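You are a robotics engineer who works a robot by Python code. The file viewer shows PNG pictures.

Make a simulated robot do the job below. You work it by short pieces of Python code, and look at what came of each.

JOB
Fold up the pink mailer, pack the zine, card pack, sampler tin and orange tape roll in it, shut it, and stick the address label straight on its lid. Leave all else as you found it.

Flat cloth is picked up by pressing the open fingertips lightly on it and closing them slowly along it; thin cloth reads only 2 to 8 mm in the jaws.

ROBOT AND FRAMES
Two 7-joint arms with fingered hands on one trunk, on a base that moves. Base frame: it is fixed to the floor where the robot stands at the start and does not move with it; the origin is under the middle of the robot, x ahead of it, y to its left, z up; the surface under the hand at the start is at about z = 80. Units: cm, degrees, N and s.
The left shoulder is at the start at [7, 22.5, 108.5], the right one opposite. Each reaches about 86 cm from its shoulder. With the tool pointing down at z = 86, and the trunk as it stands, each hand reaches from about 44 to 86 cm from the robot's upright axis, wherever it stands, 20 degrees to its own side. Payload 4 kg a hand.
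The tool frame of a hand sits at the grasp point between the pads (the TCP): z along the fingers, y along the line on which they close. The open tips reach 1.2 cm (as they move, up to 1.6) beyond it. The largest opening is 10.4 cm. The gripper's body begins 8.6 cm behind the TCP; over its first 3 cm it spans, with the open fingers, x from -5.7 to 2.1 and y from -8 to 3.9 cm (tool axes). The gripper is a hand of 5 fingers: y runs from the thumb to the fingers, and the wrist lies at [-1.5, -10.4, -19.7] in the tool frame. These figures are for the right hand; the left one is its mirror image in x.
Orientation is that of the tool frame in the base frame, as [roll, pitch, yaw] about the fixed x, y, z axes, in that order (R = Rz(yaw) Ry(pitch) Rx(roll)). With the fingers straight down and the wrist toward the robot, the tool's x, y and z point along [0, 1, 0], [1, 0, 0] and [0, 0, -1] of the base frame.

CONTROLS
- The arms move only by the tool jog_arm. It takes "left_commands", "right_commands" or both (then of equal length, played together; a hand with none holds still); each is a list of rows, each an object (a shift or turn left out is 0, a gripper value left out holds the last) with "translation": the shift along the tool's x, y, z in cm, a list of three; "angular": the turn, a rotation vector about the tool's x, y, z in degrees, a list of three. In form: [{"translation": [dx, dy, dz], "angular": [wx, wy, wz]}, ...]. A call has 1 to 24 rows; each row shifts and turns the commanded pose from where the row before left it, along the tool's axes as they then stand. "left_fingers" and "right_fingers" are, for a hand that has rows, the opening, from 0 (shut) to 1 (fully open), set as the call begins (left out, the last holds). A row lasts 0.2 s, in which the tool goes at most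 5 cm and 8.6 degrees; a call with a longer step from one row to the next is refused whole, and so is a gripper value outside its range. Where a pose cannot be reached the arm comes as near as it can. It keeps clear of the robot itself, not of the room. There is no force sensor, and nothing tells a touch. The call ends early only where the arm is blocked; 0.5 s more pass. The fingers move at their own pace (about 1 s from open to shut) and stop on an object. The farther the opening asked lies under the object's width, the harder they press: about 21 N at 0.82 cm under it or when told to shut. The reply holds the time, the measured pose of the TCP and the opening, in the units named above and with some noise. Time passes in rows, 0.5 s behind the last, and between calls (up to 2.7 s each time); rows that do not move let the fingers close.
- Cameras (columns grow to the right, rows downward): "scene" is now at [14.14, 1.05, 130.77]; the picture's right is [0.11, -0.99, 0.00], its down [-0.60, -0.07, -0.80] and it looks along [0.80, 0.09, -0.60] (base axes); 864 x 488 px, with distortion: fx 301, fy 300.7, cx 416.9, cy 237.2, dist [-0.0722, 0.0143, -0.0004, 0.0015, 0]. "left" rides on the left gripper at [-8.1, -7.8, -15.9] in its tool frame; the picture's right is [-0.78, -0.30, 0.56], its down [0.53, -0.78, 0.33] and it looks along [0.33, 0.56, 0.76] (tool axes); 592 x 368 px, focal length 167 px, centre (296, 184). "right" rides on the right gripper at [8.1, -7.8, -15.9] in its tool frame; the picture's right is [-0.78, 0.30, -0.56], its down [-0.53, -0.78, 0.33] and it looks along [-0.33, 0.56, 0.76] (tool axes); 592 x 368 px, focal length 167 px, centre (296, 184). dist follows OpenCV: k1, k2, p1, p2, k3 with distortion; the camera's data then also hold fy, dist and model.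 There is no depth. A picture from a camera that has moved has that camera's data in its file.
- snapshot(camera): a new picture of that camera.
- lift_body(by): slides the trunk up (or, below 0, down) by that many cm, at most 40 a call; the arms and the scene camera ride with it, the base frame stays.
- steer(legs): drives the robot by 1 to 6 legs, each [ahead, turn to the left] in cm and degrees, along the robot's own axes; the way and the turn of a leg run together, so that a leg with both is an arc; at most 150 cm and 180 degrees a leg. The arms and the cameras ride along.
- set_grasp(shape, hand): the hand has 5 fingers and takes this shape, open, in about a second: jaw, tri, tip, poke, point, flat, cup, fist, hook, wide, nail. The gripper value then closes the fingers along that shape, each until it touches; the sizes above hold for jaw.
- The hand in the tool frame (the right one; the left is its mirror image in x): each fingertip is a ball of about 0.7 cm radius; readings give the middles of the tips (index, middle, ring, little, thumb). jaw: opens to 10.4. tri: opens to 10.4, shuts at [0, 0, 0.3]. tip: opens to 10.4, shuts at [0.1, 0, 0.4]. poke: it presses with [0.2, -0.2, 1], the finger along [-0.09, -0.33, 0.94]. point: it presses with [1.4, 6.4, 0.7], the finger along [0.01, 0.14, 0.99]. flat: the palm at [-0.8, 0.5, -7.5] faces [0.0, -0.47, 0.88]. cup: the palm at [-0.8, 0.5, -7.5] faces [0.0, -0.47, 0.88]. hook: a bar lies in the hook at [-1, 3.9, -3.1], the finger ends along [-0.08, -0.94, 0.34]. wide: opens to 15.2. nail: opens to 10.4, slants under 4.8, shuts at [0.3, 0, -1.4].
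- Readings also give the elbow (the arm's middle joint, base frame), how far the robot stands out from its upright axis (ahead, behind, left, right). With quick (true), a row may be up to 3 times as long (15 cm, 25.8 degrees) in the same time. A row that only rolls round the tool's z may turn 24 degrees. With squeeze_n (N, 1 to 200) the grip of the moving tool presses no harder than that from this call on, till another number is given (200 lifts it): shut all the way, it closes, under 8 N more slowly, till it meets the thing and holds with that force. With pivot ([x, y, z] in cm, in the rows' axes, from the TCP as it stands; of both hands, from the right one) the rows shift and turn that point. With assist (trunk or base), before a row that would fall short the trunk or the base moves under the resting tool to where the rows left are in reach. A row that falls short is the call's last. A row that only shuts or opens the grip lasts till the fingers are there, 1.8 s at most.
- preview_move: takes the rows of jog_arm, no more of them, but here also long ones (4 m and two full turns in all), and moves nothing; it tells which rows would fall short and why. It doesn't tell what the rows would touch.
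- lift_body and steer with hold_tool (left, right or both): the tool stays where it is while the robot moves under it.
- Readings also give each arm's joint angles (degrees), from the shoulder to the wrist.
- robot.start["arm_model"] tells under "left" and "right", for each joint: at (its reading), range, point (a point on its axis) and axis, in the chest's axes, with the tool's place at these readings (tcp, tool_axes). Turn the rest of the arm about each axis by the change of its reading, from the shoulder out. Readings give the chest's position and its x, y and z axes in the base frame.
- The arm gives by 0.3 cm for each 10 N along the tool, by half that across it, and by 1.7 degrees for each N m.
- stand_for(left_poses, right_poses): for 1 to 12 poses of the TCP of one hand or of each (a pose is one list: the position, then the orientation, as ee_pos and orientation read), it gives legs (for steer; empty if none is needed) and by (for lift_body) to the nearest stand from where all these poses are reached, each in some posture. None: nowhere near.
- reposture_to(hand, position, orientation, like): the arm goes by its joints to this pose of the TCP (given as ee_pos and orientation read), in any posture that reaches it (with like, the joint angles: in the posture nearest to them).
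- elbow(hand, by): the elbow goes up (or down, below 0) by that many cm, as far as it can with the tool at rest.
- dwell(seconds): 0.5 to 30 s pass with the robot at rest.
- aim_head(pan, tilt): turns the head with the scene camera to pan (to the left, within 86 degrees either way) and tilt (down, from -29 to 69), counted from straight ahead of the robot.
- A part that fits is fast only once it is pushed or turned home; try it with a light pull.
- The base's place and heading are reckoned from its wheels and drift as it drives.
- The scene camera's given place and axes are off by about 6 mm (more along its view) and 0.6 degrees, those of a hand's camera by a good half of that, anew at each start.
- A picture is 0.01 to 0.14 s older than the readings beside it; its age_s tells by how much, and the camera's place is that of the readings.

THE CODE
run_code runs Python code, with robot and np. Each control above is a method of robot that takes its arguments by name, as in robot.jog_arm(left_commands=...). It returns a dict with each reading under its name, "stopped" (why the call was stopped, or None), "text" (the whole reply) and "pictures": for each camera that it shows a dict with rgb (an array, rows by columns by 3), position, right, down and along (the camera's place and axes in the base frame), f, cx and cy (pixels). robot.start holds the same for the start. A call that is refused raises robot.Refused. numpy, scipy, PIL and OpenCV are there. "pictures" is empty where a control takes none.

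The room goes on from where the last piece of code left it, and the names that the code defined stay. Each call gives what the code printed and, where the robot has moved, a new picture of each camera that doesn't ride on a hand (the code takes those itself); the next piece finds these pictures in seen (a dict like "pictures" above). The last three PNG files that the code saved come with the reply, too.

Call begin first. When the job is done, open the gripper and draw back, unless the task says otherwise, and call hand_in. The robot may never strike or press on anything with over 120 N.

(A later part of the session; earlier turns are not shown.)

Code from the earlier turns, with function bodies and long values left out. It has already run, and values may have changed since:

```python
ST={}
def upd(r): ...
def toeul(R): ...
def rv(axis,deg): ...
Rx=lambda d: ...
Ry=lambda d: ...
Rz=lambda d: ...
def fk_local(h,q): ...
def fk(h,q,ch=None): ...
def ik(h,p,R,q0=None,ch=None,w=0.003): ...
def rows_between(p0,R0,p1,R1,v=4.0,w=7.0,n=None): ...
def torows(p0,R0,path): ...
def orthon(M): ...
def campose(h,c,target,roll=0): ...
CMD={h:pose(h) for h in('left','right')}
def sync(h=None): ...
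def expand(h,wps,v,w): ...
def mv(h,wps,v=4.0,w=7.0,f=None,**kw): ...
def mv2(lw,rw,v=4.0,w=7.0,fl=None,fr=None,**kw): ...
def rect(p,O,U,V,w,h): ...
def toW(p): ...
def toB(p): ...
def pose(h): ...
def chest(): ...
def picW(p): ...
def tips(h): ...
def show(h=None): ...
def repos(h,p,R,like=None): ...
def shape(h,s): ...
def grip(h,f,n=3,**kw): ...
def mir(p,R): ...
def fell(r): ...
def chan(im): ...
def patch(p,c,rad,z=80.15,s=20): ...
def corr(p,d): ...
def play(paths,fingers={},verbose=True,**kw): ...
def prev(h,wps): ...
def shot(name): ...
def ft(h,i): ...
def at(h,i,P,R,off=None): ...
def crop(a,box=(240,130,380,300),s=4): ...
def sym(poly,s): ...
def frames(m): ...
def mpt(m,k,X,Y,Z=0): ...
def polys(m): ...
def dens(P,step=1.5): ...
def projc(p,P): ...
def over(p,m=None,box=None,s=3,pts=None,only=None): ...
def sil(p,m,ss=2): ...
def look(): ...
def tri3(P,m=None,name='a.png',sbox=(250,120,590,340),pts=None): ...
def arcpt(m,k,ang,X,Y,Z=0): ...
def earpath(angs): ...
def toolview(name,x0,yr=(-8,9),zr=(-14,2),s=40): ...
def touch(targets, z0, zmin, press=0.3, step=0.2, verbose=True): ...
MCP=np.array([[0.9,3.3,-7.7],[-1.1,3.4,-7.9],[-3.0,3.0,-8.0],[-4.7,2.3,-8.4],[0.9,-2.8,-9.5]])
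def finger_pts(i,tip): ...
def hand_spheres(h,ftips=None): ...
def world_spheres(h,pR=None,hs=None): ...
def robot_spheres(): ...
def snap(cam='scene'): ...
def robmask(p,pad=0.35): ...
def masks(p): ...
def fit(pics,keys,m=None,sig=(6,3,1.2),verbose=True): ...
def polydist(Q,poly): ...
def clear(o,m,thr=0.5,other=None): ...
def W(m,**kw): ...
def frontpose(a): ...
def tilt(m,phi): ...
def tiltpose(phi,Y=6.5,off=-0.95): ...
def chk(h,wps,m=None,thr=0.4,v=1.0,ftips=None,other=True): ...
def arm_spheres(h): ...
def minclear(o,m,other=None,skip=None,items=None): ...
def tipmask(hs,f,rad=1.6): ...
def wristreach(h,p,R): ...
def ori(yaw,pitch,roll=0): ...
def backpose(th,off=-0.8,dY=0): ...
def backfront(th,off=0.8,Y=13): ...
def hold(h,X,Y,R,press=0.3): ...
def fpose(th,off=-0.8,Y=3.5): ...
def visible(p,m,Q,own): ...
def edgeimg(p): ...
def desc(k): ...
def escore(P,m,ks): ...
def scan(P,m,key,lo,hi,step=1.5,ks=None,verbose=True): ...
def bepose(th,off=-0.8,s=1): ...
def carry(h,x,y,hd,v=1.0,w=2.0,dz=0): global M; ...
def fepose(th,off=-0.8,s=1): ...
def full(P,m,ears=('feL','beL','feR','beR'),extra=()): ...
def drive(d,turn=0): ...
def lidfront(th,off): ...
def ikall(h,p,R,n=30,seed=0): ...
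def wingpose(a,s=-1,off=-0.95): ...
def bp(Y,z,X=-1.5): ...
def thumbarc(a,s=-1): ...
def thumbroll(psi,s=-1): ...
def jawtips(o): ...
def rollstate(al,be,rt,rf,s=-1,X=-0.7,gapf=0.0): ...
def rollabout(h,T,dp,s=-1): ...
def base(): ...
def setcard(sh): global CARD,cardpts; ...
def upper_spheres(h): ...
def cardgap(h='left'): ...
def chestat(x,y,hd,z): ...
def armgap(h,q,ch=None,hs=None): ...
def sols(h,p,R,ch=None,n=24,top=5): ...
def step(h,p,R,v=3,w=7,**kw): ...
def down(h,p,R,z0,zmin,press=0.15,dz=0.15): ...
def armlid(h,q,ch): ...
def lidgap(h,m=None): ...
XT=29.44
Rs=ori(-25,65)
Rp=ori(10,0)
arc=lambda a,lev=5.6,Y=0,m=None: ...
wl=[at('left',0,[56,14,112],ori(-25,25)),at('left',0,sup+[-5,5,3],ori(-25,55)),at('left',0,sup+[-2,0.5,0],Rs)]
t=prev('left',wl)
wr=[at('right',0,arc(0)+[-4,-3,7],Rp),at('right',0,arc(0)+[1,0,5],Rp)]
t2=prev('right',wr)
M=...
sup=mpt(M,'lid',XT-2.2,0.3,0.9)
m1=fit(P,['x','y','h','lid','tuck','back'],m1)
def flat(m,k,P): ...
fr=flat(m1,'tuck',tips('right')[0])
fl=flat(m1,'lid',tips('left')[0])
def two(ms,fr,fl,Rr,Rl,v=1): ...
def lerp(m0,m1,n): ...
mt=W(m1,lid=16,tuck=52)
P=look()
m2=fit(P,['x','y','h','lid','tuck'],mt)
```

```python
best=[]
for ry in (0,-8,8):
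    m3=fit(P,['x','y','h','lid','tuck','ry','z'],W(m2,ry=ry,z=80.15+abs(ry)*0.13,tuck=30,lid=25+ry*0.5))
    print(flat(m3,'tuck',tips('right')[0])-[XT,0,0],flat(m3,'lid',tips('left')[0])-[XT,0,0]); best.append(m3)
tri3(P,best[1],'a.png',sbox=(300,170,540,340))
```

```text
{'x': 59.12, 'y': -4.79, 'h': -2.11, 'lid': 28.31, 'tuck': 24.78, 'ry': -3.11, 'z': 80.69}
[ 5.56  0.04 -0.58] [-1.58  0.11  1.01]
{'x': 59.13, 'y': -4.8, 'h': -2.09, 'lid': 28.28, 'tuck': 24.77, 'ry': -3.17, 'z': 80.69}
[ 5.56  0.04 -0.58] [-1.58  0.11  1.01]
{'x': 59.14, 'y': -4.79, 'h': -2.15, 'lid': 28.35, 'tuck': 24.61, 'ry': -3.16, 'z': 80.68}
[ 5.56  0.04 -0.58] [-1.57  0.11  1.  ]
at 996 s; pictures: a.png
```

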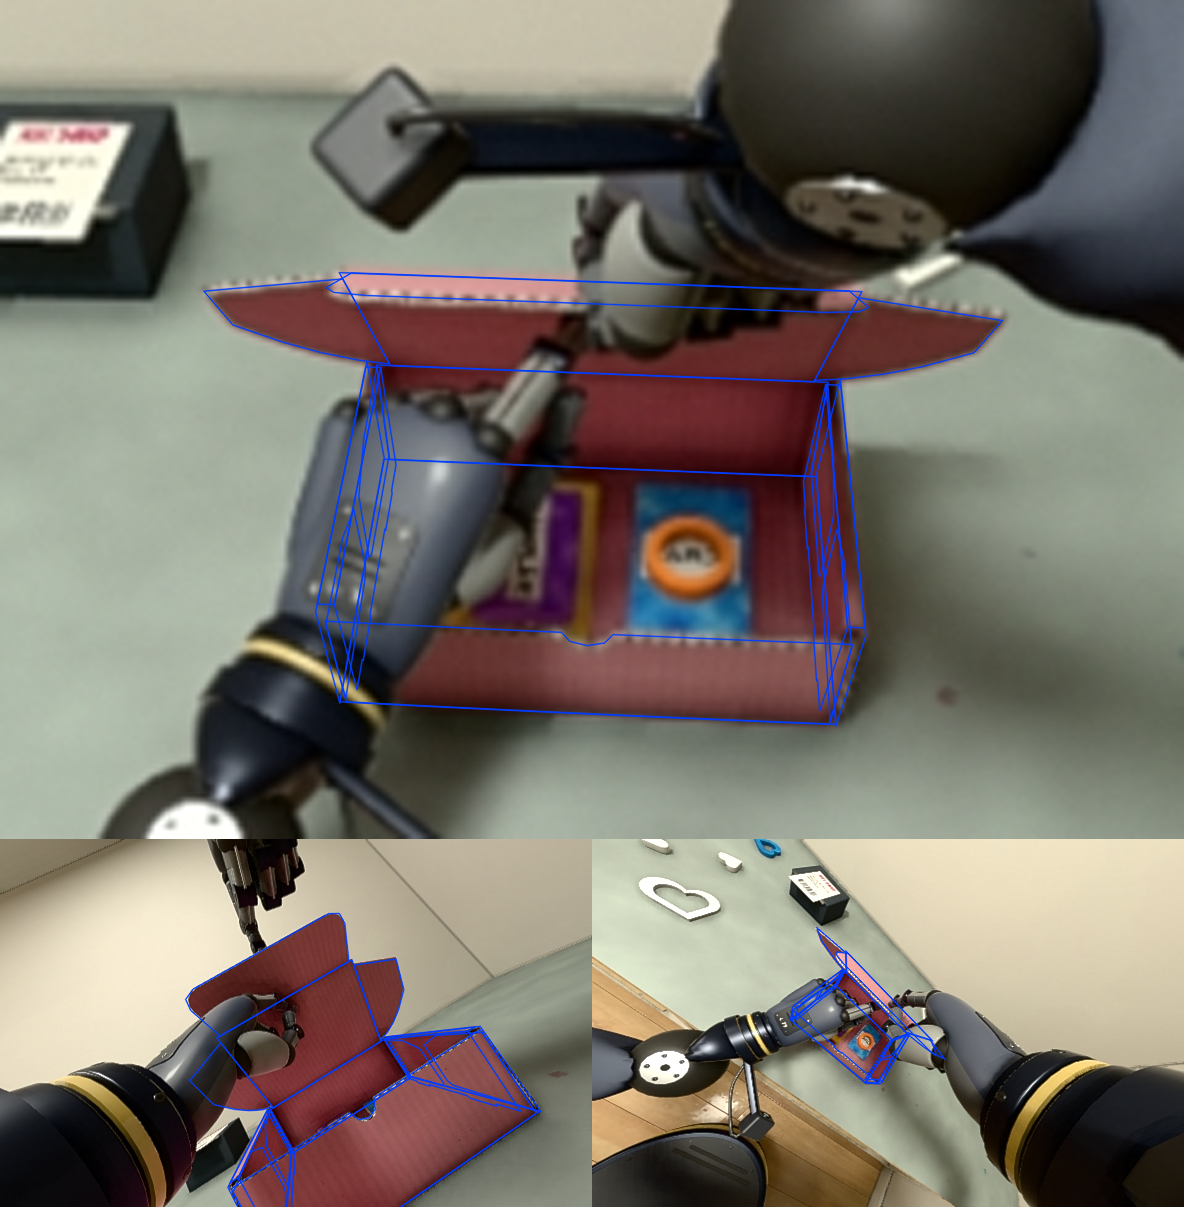

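```python
m3=best[1]; fr=flat(m3,'tuck',tips('right')[0]); fl=flat(m3,'lid',tips('left')[0])
ma=W(m3,ry=0,z=80.15,lid=22,tuck=8); mb=W(ma,lid=2,tuck=0)
two(lerp(m3,ma,5)+lerp(ma,mb,6),fr,fl,Rp,Rs)
tl=tips('left')[0]; tr=tips('right')[0]
play({'left':expand('left',[at('left',0,tl+[-5,3,1],Rs)],2,7),'right':expand('right',[at('right',0,tr+[1.0,0,0.5],Rp),at('right',0,tr+[1.0,0,6],Rp)],1.5,7)})
P=look(); M=fit(P,['x','y','h','lid','tuck'],mb); RM=Rz(M['h']); tri3(P,M,'a.png',sbox=(270,110,570,350))
```

```text
left at [58.02 -0.03 95.87] [114.9  -0.   65.6] err [ 0.01 -0.22  0.03] [-0.  -0.1  0.2] w 9.61
right at [ 61.47  -7.41 113.75] [179.9  -0.2 100.2] err [0.15 0.07 0.01] [ 0.2 -0.1 -0.2] w 0.0
{'x': 59.29, 'y': -4.93, 'h': -3.22, 'lid': 5.12, 'tuck': 8.49}
at 1001 s; pictures: scene, a.png
```

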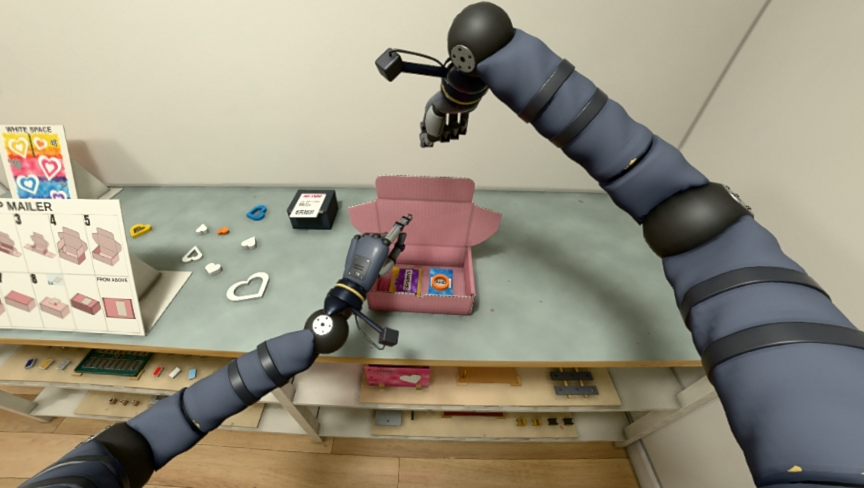

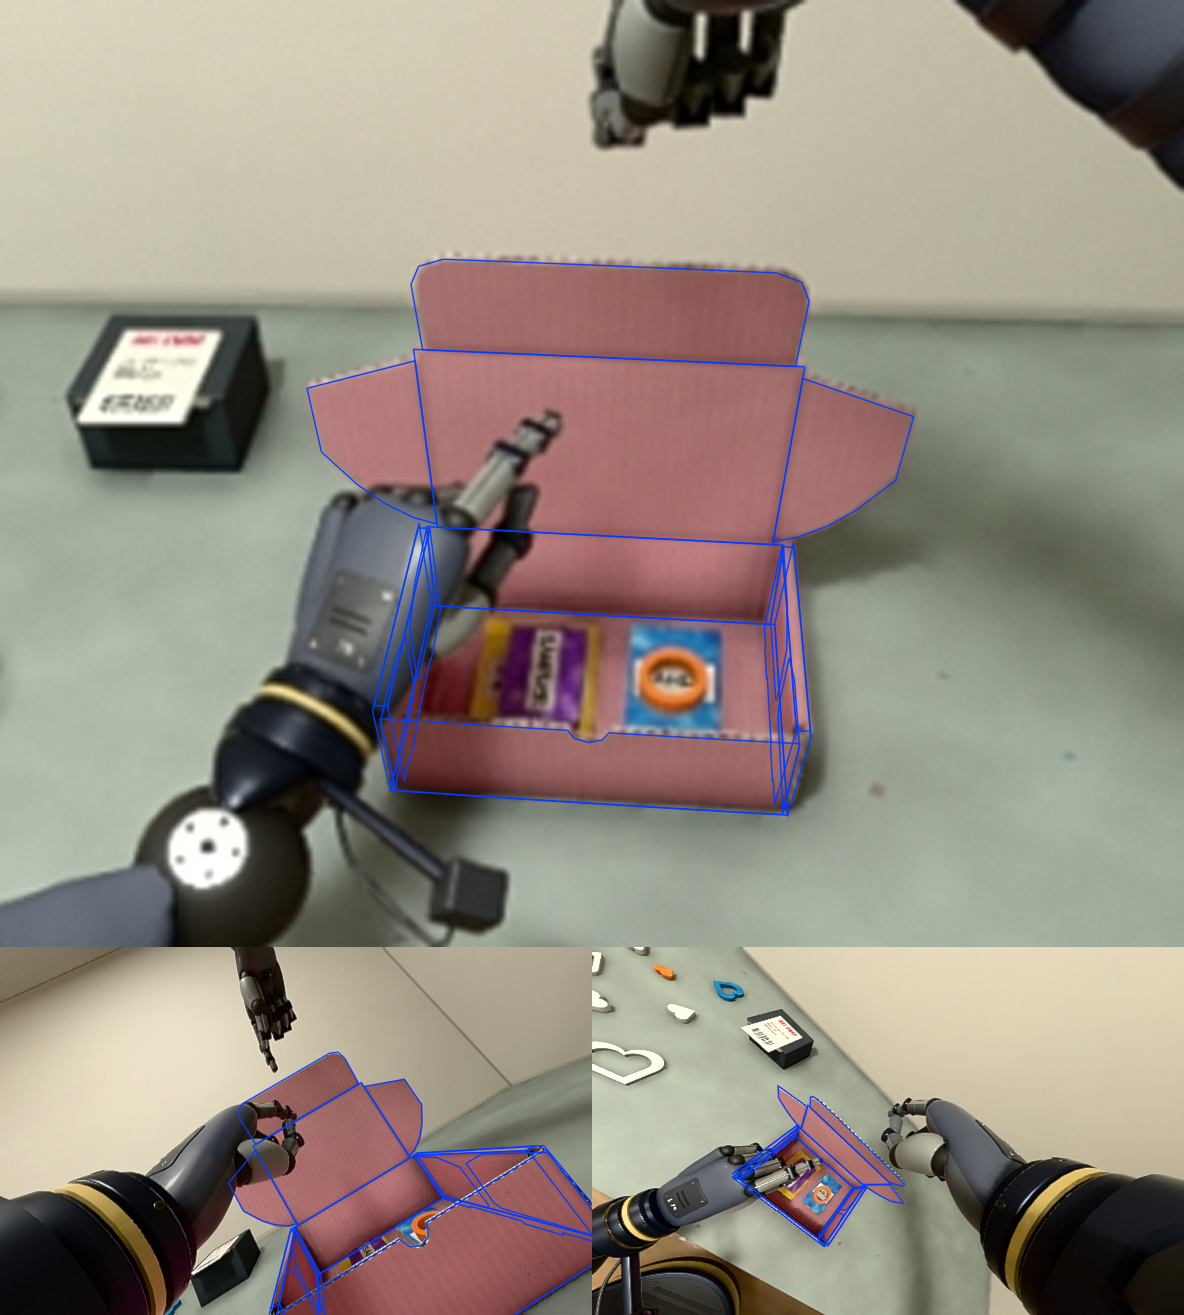

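```python
Lp=at('left',0,[60,18,104],ori(-35,55)); print(prev('left',[Lp]),chk('left',[at('left',0,[55,10,104],ori(-35,55)),Lp],thr=2))
mv('left',[at('left',0,[55,10,104],ori(-35,55)),Lp],v=3); show('left')
Cr=np.array([1.38,5.48,-1.06])
def edge(m,Y=0): return mpt(m,'tuck',XT+6.85,Y,0.1)
def pe(m,pitch,yaw=15,d=(0,0,0)): return at('right',0,edge(m)+d,ori(yaw,pitch),Cr)
wr=[pe(M,20,d=(-2,0,6)),pe(M,55,d=(0,0,4)),pe(M,55,d=(0,0,1))]
path=[pe(W(M,lid=10,tuck=a),np.interp(a,[20,70,95,125],[55,72,72,55])) for a in range(10,126,10)]
print(prev('right',wr+path),chk('right',wr,thr=2))
for a,pr in zip(range(10,126,10),path): print(a,edge(W(M,lid=10,tuck=a)).round(1),clear(world_spheres('right',pr),W(M,lid=10,tuck=a),1.5,world_spheres('left')))
```

```text
every row is in reach {}
left at [57.95 21.22 98.74] [125.    0.2  51.7] err [-0.11 -0.06 -0.06] [-0.2  0.1 -0.1] w 9.61
left [57.95 21.22 98.74] [125.    0.2  51.7] w 9.61 point q [ 15.1  50.2 -16.1  99.6 -53.5  22.1 108.2] elb [11.65 43.39 98.39]
every row is in reach {'tuck:idx': 0.7, 'tuck:thumb': 1.9}
10 [ 61.5  -5.1 108.3] {'tuck:idx': 0.1}
20 [ 60.4  -5.  107.8] {'tuck:idx': 0.0}
30 [ 59.5  -4.9 107.1] {'tuck:idx': 0.0}
40 [ 58.7  -4.9 106.2] {'tuck:idx': -0.0}
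50 [ 58.   -4.9 105.2] {'tuck:idx': -0.1}
60 [ 57.5  -4.8 104.1] {'tuck:idx': -0.2}
70 [ 57.2  -4.8 103. ] {'tuck:idx': -0.3}
80 [ 57.2  -4.8 101.8] {'tuck:idx': -0.5}
90 [ 57.3  -4.8 100.6] {'tuck:idx': -0.8}
100 [57.6 -4.8 99.4] {'tuck:idx': -0.6}
110 [58.2 -4.9 98.4] {'tuck:idx': -0.7}
120 [58.9 -4.9 97.4] {'tuck:idx': -0.6}
at 1003 s; pictures: scene
```

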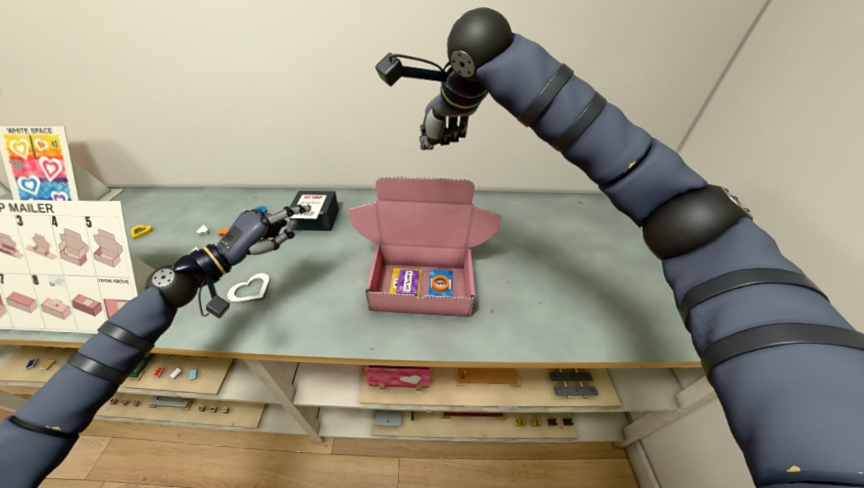

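```python
mv('right',wr,v=2.5,verbose=False); show('right')
P=look(); M=fit(P,['x','y','h','lid','tuck'],M)
pit=lambda a: float(np.interp(a,[20,70,95,125],[55,72,72,55]))
ms=[M]+lerp(M,W(M,lid=10,tuck=15),2)+[W(M,lid=10,tuck=a) for a in range(20,46,5)]
mv('right',[pe(m,pit(m['tuck'])) for m in ms],v=0.7,w=4)
P=look(); m1=fit(P,['x','y','h','lid','tuck'],ms[-1]); print(flat(m1,'tuck',tips('right')[0])-[XT,0,0],ST['right_fingertips'][0])
tri3(P,m1,'a.png',sbox=(290,130,560,340))
```

```text
right [ 61.62  -6.75 104.64] [124.8   0.1 101.8] w 0.0 point q [ 59.   32.1 -74.  111.6 -23.2 -63.1  82.2] elb [ 30.34 -42.33 103.98]
{'x': 59.41, 'y': -5.06, 'h': -2.71, 'lid': 6.85, 'tuck': 2.24}
right at [ 56.93  -6.54 100.96] [115.3  -0.3 101.8] err [-0.31  0.13  0.61] [ 0.5 -1.1  0. ] w 0.0
{'x': 59.42, 'y': -5.09, 'h': -2.84, 'lid': 19.01, 'tuck': 18.67}
[ 6.13  0.44 -1.34] [1.43, 6.56, -0.21]
at 1008 s; pictures: scene, a.png
```

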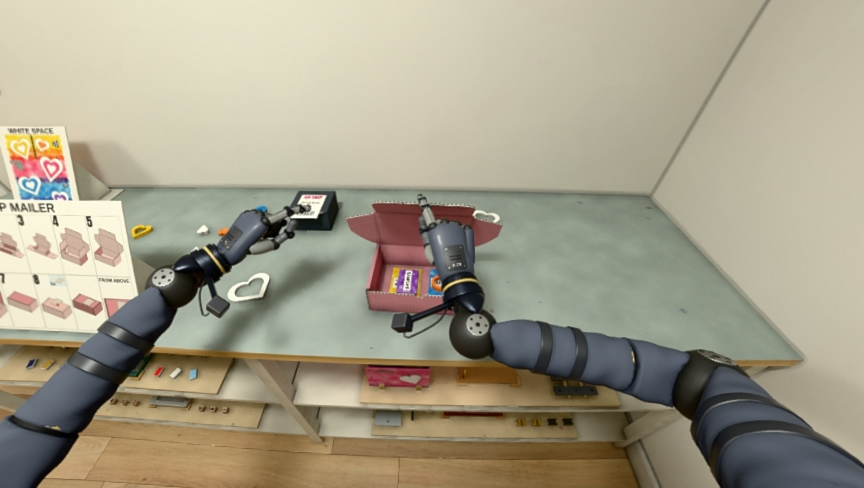

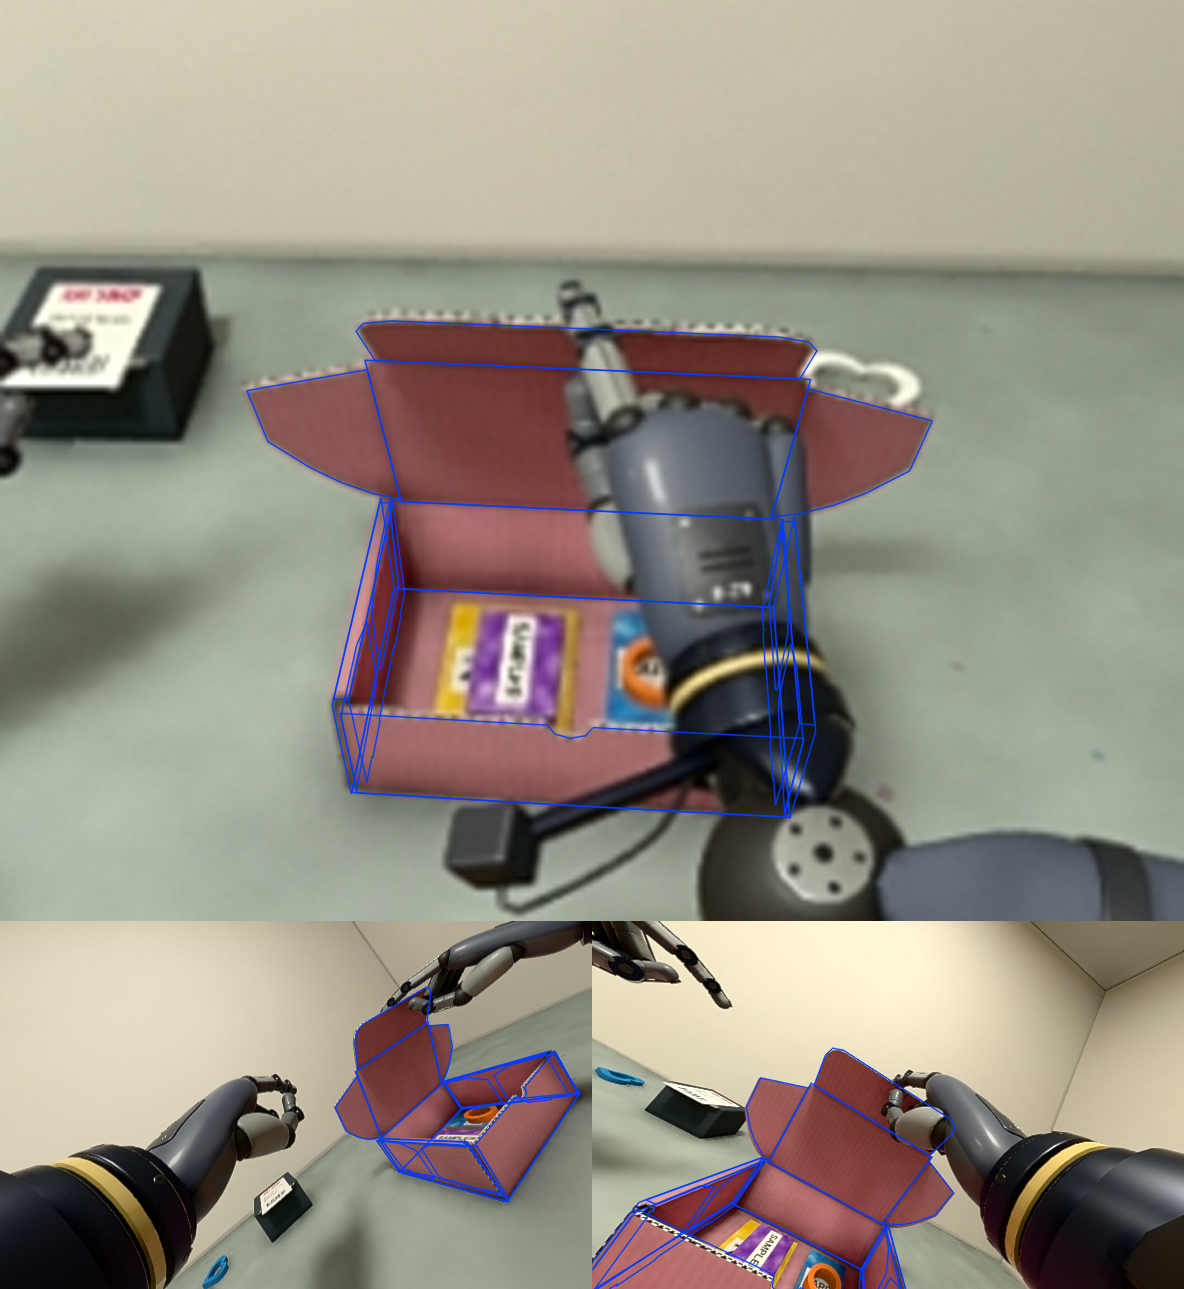

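```python
def tstep(m0,mt,pitch,n=5,Y=0,pic=True):
    p,R=CMD['right']; c0=p+R@Cr; off=c0-edge(m0); off[1]=c0[1]-edge(m0)[1]
    ms=lerp(m0,mt,n); p0=np.degrees(np.arccos(-R[2,2]))
    mv('right',[at('right',0,edge(m)+off,ori(15,p0+(pitch-p0)*(i+1)/n),Cr) for i,m in enumerate(ms)],v=0.7,w=4)
    global P
    P=look(); m=fit(P,['x','y','h','lid','tuck'],mt); print('off',off.round(2),flat(m,'tuck',tips('right')[0])-[XT,0,0],ST['right_fingertips'][0])
    if pic: tri3(P,m,'a.png',sbox=(290,130,560,340))
    return m
m2=tstep(m1,W(m1,lid=14,tuck=45),66)
```

```text
right at [56.89 -6.26 99.01] [113.2  -0.2 101.6] err [-0.16  0.34  0.27] [ 0.4 -0.7 -0.2] w 9.59
{'x': 59.58, 'y': -4.97, 'h': -3.02, 'lid': 11.66, 'tuck': 60.24}
off [ 0.82 -0.01 -0.93] [ 5.29  0.43 -0.61] [1.3, 5.58, 0.28]
at 1010 s; pictures: scene, a.png
```

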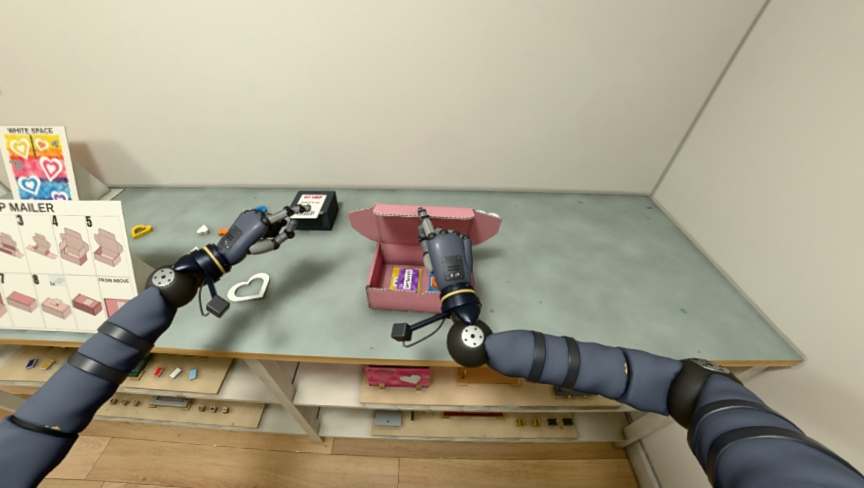

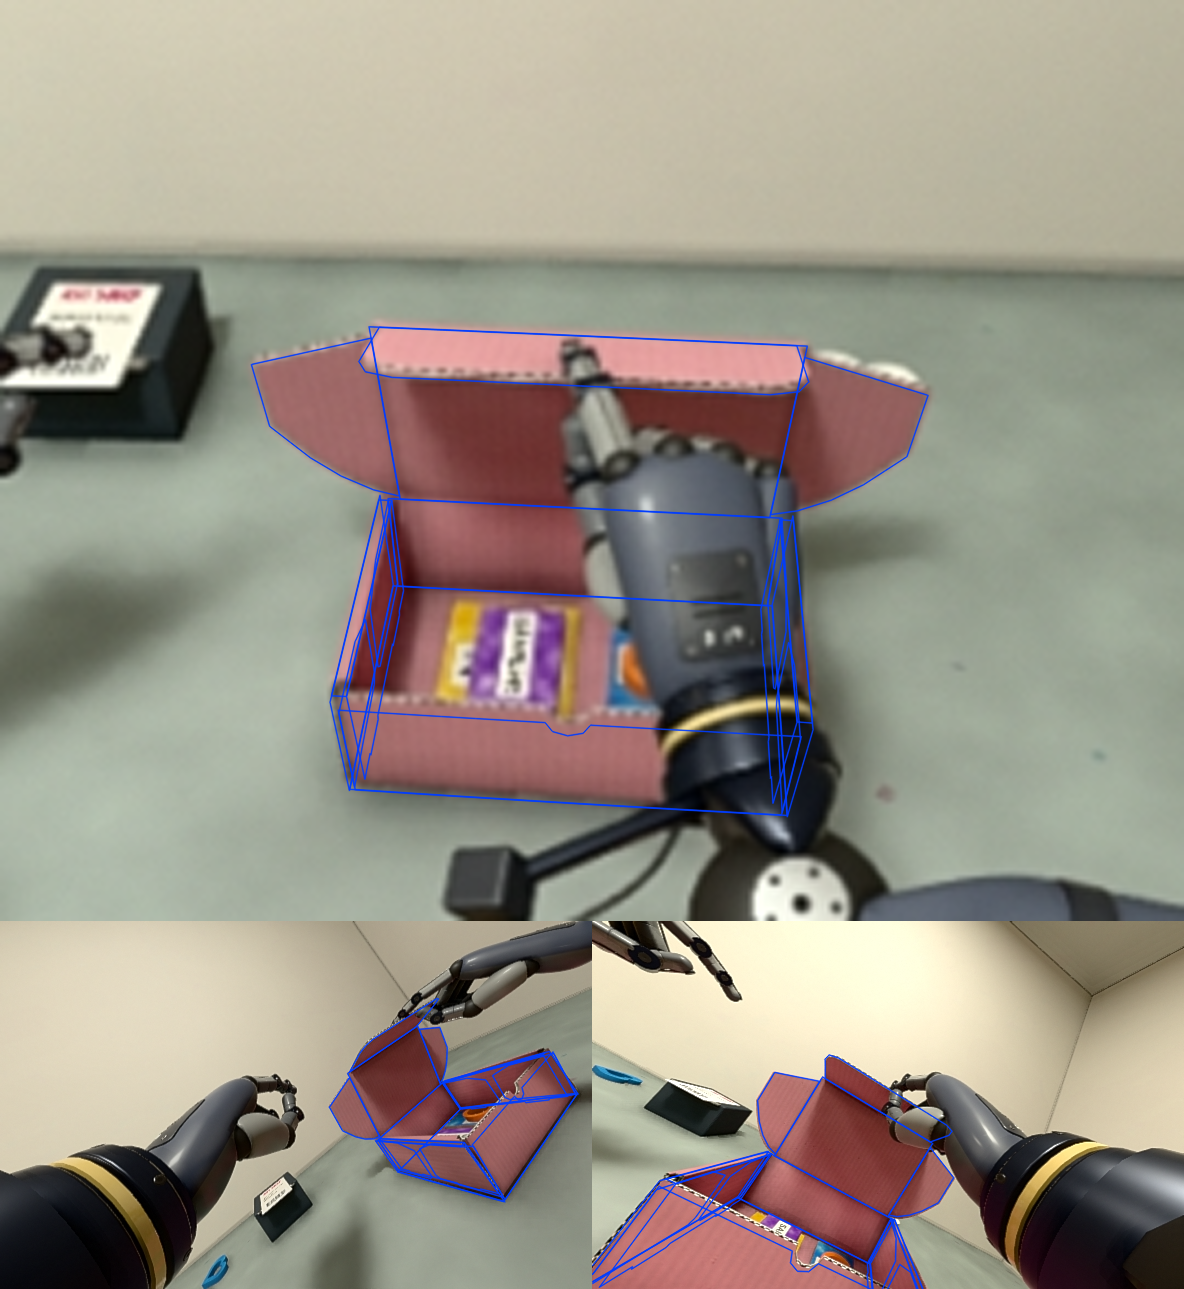

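```python
m2=fit(P,['x','y','h','lid','tuck','ry','z'],m2)
def fstep(m0,mt,pitch,n=6,pic=True,keys=['x','y','h','lid','tuck','ry','z']):
    global P
    p,R=CMD['right']; f=ft('right',0); c0=p+R@f; fr=flat(m0,'tuck',c0); p0=np.degrees(np.arccos(-R[2,2]))
    mv('right',[at('right',0,mpt(m,'tuck',*fr),ori(15,p0+(pitch-p0)*(i+1)/n),f) for i,m in enumerate(lerp(m0,mt,n))],v=0.8,w=4)
    P=look(); m=fit(P,keys,mt); print(fr-[XT,0,0],flat(m,'tuck',tips('right')[0])-[XT,0,0],ST['right_fingertips'][0])
    if pic: tri3(P,m,'a.png',sbox=(290,130,560,340))
    return m
m3=fstep(m2,W(m2,lid=17,tuck=90,ry=0,z=80.15),58)
```

```text
{'x': 59.32, 'y': -4.99, 'h': -2.73, 'lid': 14.16, 'tuck': 59.82, 'ry': 2.47, 'z': 80.44}
right at [54.44 -6.54 95.98] [121.4  -0.2 101.9] err [-0.1   0.1   0.22] [ 0.3 -0.5  0.1] w 0.0
{'x': 59.46, 'y': -5.08, 'h': -2.88, 'lid': 25.15, 'tuck': 54.09, 'ry': -0.5, 'z': 80.19}
[ 5.04  0.17 -0.37] [ 3.11  0.48 -0.63] [1.42, 6.81, -0.26]
at 1011 s; pictures: scene, a.png
```

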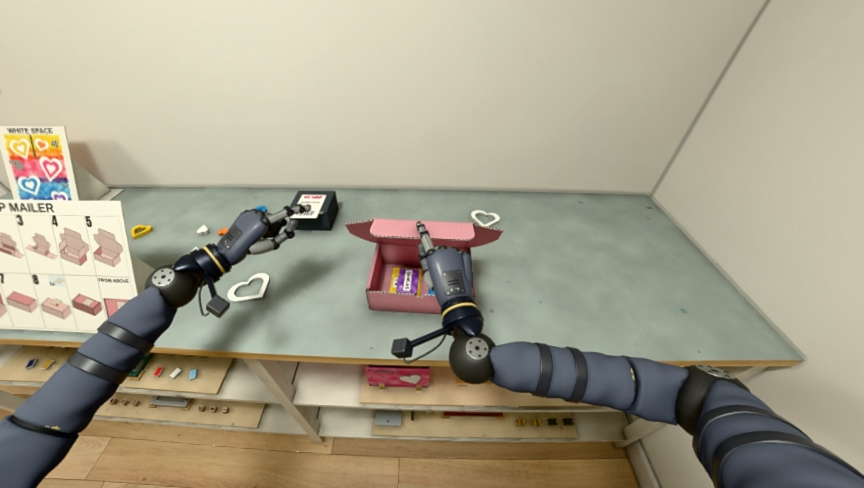

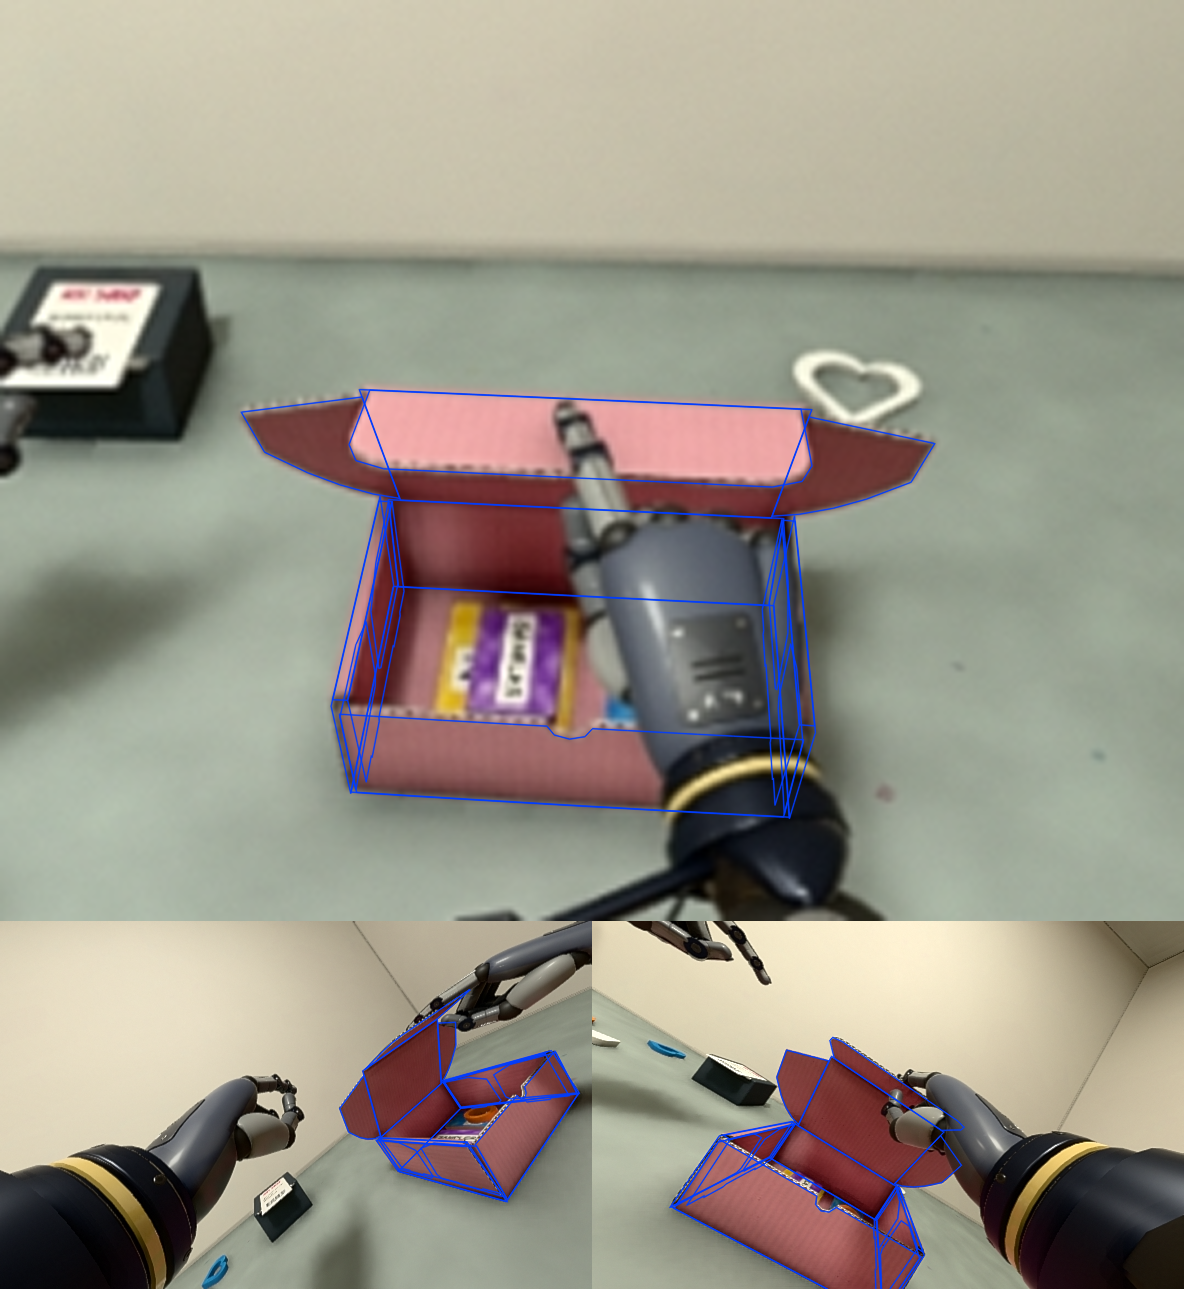

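```python
def watch(h,n=5):
    out=[]
    for i in range(n):
        r=upd(robot.dwell(seconds=0.5)); out.append((ST[h+'_width'],ST[h+'_fingertips'][0],ST[h+'_fingertips'][4]))
    for o in out: print(o)
watch('left',4); grip('left',1.0,4,verbose=False); print('open'); watch('left',5)
```

```text
(9.61, [-1.38, 6.3, -0.06], [-1.72, 3.13, -2.75])
(9.61, [-1.38, 6.3, -0.06], [-1.72, 3.13, -2.75])
(9.61, [-1.38, 6.3, -0.06], [-1.72, 3.13, -2.75])
(9.61, [-1.38, 6.3, -0.06], [-1.72, 3.13, -2.75])
open
(9.61, [-1.38, 6.3, -0.06], [-1.72, 3.13, -2.75])
(9.61, [-1.38, 6.3, -0.06], [-1.72, 3.13, -2.75])
(9.61, [-1.38, 6.3, -0.06], [-1.72, 3.13, -2.75])
(9.61, [-1.38, 6.3, -0.06], [-1.72, 3.13, -2.75])
(9.61, [-1.38, 6.3, -0.06], [-1.72, 3.13, -2.75])
at 1018 s; pictures: scene
```

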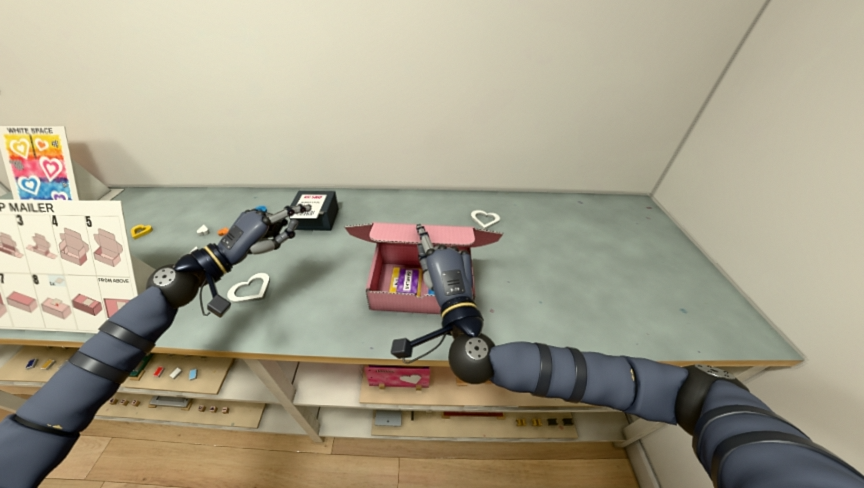

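```python
watch('right',2)
t=tips('right')[0]; p,R=CMD['right']
mv('right',[(p+[0.5,0,1.2],R),(p+[0,0,3.0],R),(p+[-1.5,0,5],R),(p+[-3,0,8],R)],v=0.8)
watch('right',3); grip('right',1.0,4,squeeze_n=200,verbose=False); print('open'); watch('right',3)
P=look(); M=fit(P,['x','y','h','lid','tuck'],W(m3,ry=0,z=80.15,lid=12,tuck=30)); RM=Rz(M['h']); tri3(P,M,'a.png',sbox=(290,130,560,340))
```

```text
(9.59, [1.35, 6.16, 0.05], [1.62, 3.12, -2.82])
(9.59, [1.35, 6.16, 0.05], [1.62, 3.12, -2.82])
right at [ 51.47  -6.64 103.84] [121.7   0.  101.7] err [-0.07  0.01  0.08] [ 0.1 -0.3 -0.1] w 9.59
(9.59, [1.35, 6.16, 0.05], [1.62, 3.12, -2.82])
(9.59, [1.35, 6.16, 0.05], [1.62, 3.12, -2.82])
(9.59, [1.35, 6.16, 0.05], [1.62, 3.12, -2.82])
open
(9.59, [1.35, 6.16, 0.05], [1.62, 3.12, -2.82])
(9.59, [1.35, 6.16, 0.05], [1.62, 3.12, -2.82])
(9.59, [1.35, 6.16, 0.05], [1.62, 3.12, -2.82])
{'x': 59.39, 'y': -5.01, 'h': -2.55, 'lid': 17.15, 'tuck': 36.09}
at 1026 s; pictures: scene, a.png
```

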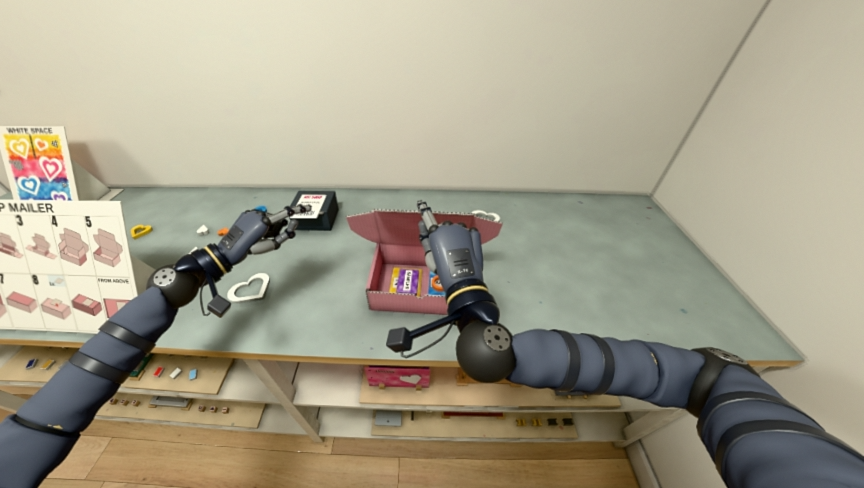

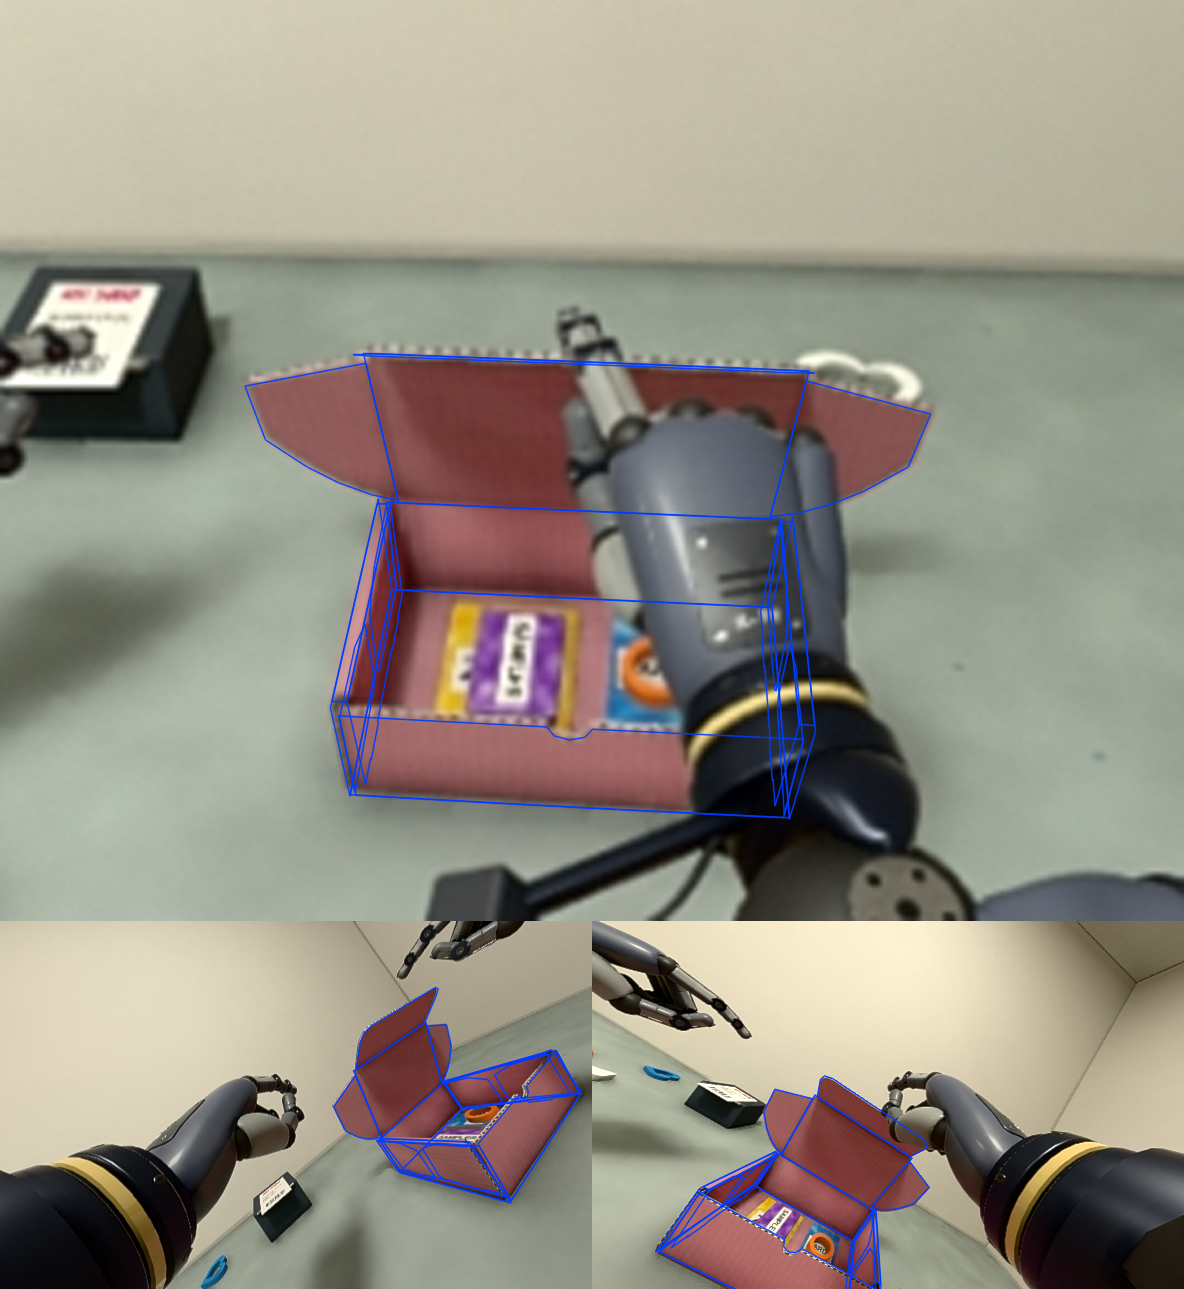

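```python
p,R=CMD['right']; step('right',p+[-3,-2,5],ori(15,40))
shape('right','flat'); sync('right'); print(ST['right_fingertips'],ST['right_width']); watch('right',1)
P=look(); tri3(P,None,'a.png',sbox=(290,110,590,340))
```

```text
right [ 48.48  -8.5  108.69] [139.9   0.  102.1] w 9.59 point q [ 61.9  34.3 -65.4 138.3   3.3 -90.8  67.7] elb [ 30.69 -43.54 105.72]
   gap 61.6
[[1.2, 9.32, -2.14], [-1.02, 9.68, -1.12], [-3.2, 8.92, -1.53], [-5.58, 6.62, -2.76], [4.11, 5.45, -4.77]] 9.59
(0.01, [1.23, 9.7, -2.38], [4.03, 5.73, -4.61])
at 1028 s; pictures: scene, a.png
```

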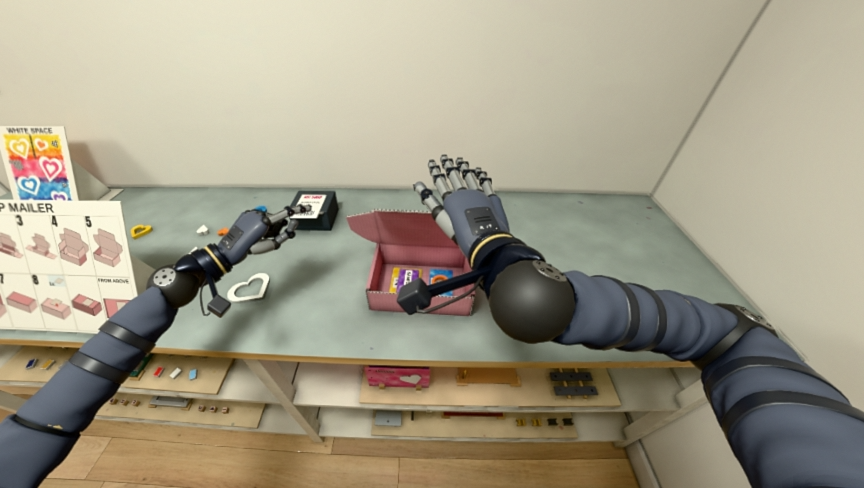

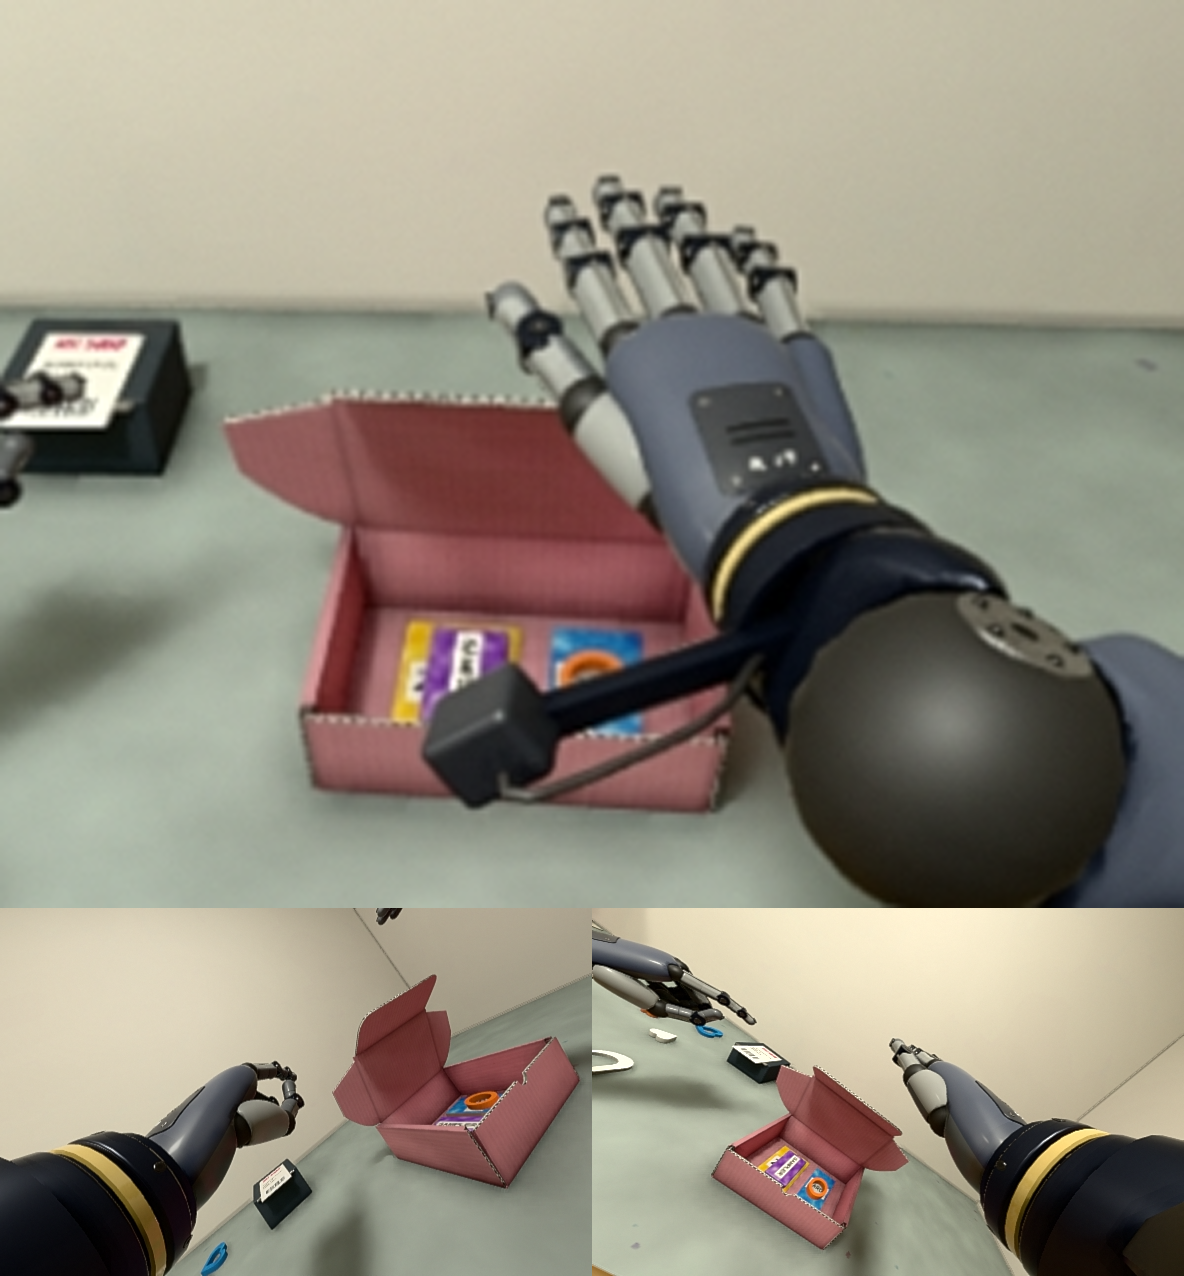

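```python
print(MCP); F=np.array(ST['right_fingertips']); print(F)
tipm=np.array([-1.0,9.75,-1.2]); fd=tipm-np.array(MCP[1]); fd[0]=0; fd/=np.linalg.norm(fd); nd=np.array([0,-fd[2],fd[1]]); print(fd,nd)
Cf=tipm-1.9*fd+0.72*nd; Cf[0]=-1.8
ang0=np.degrees(np.arctan2(fd[2],fd[1]))   # finger is level at this pitch
def Rf(up,yaw=8): return ori(yaw,ang0+up)
def pf(m,up,d=(0,0,0)): return at('right',0,edge(m)+d,Rf(up),Cf)
M=fit(P,['x','y','h','lid','tuck'],M)
wr=[pf(M,15,(0,0,4)),pf(M,15,(0,0,0.5))]
path=[pf(W(M,lid=20,tuck=a),20) for a in range(40,121,10)]
print(prev('right',wr+path),chk('right',wr,thr=2))
for a,pr in zip(range(40,121,10),path): print(a,edge(W(M,lid=20,tuck=a)).round(1),clear(world_spheres('right',pr),W(M,lid=20,tuck=a),2,world_spheres('left')))
```

```text
[[ 0.9  3.3 -7.7]
 [-1.1  3.4 -7.9]
 [-3.   3.  -8. ]
 [-4.7  2.3 -8.4]
 [ 0.9 -2.8 -9.5]]
[[ 1.23  9.7  -2.38]
 [-0.95 10.65 -1.94]
 [-3.29  9.68 -2.29]
 [-5.51  7.54 -3.58]
 [ 4.03  5.73 -4.61]]
[0.   0.69 0.73] [ 0.   -0.73  0.69]
{'x': 59.47, 'y': -5.03, 'h': -2.99, 'lid': 17.19, 'tuck': 36.12}
every row is in reach {'tuck:lit': 0.5, 'tuck:ring': 0.9, 'tuck:idx': 1.3, 'tuck:mid': 1.3}
40 [ 55.7  -4.8 104.5] {'tuck:idx': 0.9, 'tuck:mid': 0.9, 'tuck:ring': 0.4, 'tuck:lit': 0.2}
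50 [ 55.2  -4.8 103.4] {'tuck:idx': 0.9, 'tuck:mid': 0.8, 'tuck:ring': 0.4, 'tuck:lit': 0.2}
60 [ 55.   -4.8 102.3] {'tuck:idx': 0.9, 'tuck:mid': 0.8, 'tuck:ring': 0.4, 'tuck:lit': 0.2}
70 [ 54.9  -4.8 101.1] {'tuck:idx': 0.9, 'tuck:mid': 0.8, 'tuck:ring': 0.4, 'tuck:lit': 0.2}
80 [55.  -4.8 99.9] {'tuck:idx': 0.8, 'tuck:mid': 0.8, 'tuck:ring': 0.3, 'tuck:lit': 0.2}
90 [55.4 -4.8 98.8] {'tuck:idx': 0.8, 'tuck:mid': 0.8, 'tuck:ring': 0.3, 'tuck:lit': 0.2}
100 [55.9 -4.8 97.7] {'tuck:idx': 0.6, 'tuck:mid': 0.7, 'tuck:ring': 0.2, 'tuck:lit': 0.1}
110 [56.6 -4.9 96.7] {'tuck:idx': 0.5, 'tuck:mid': 0.3, 'tuck:ring': -0.1, 'tuck:lit': 0.1}
120 [57.4 -4.9 95.9] {'tuck:idx': 0.2, 'tuck:mid': -0.2, 'tuck:ring': -0.4, 'tuck:lit': 0.1}
at 1028 s; pictures: scene
```

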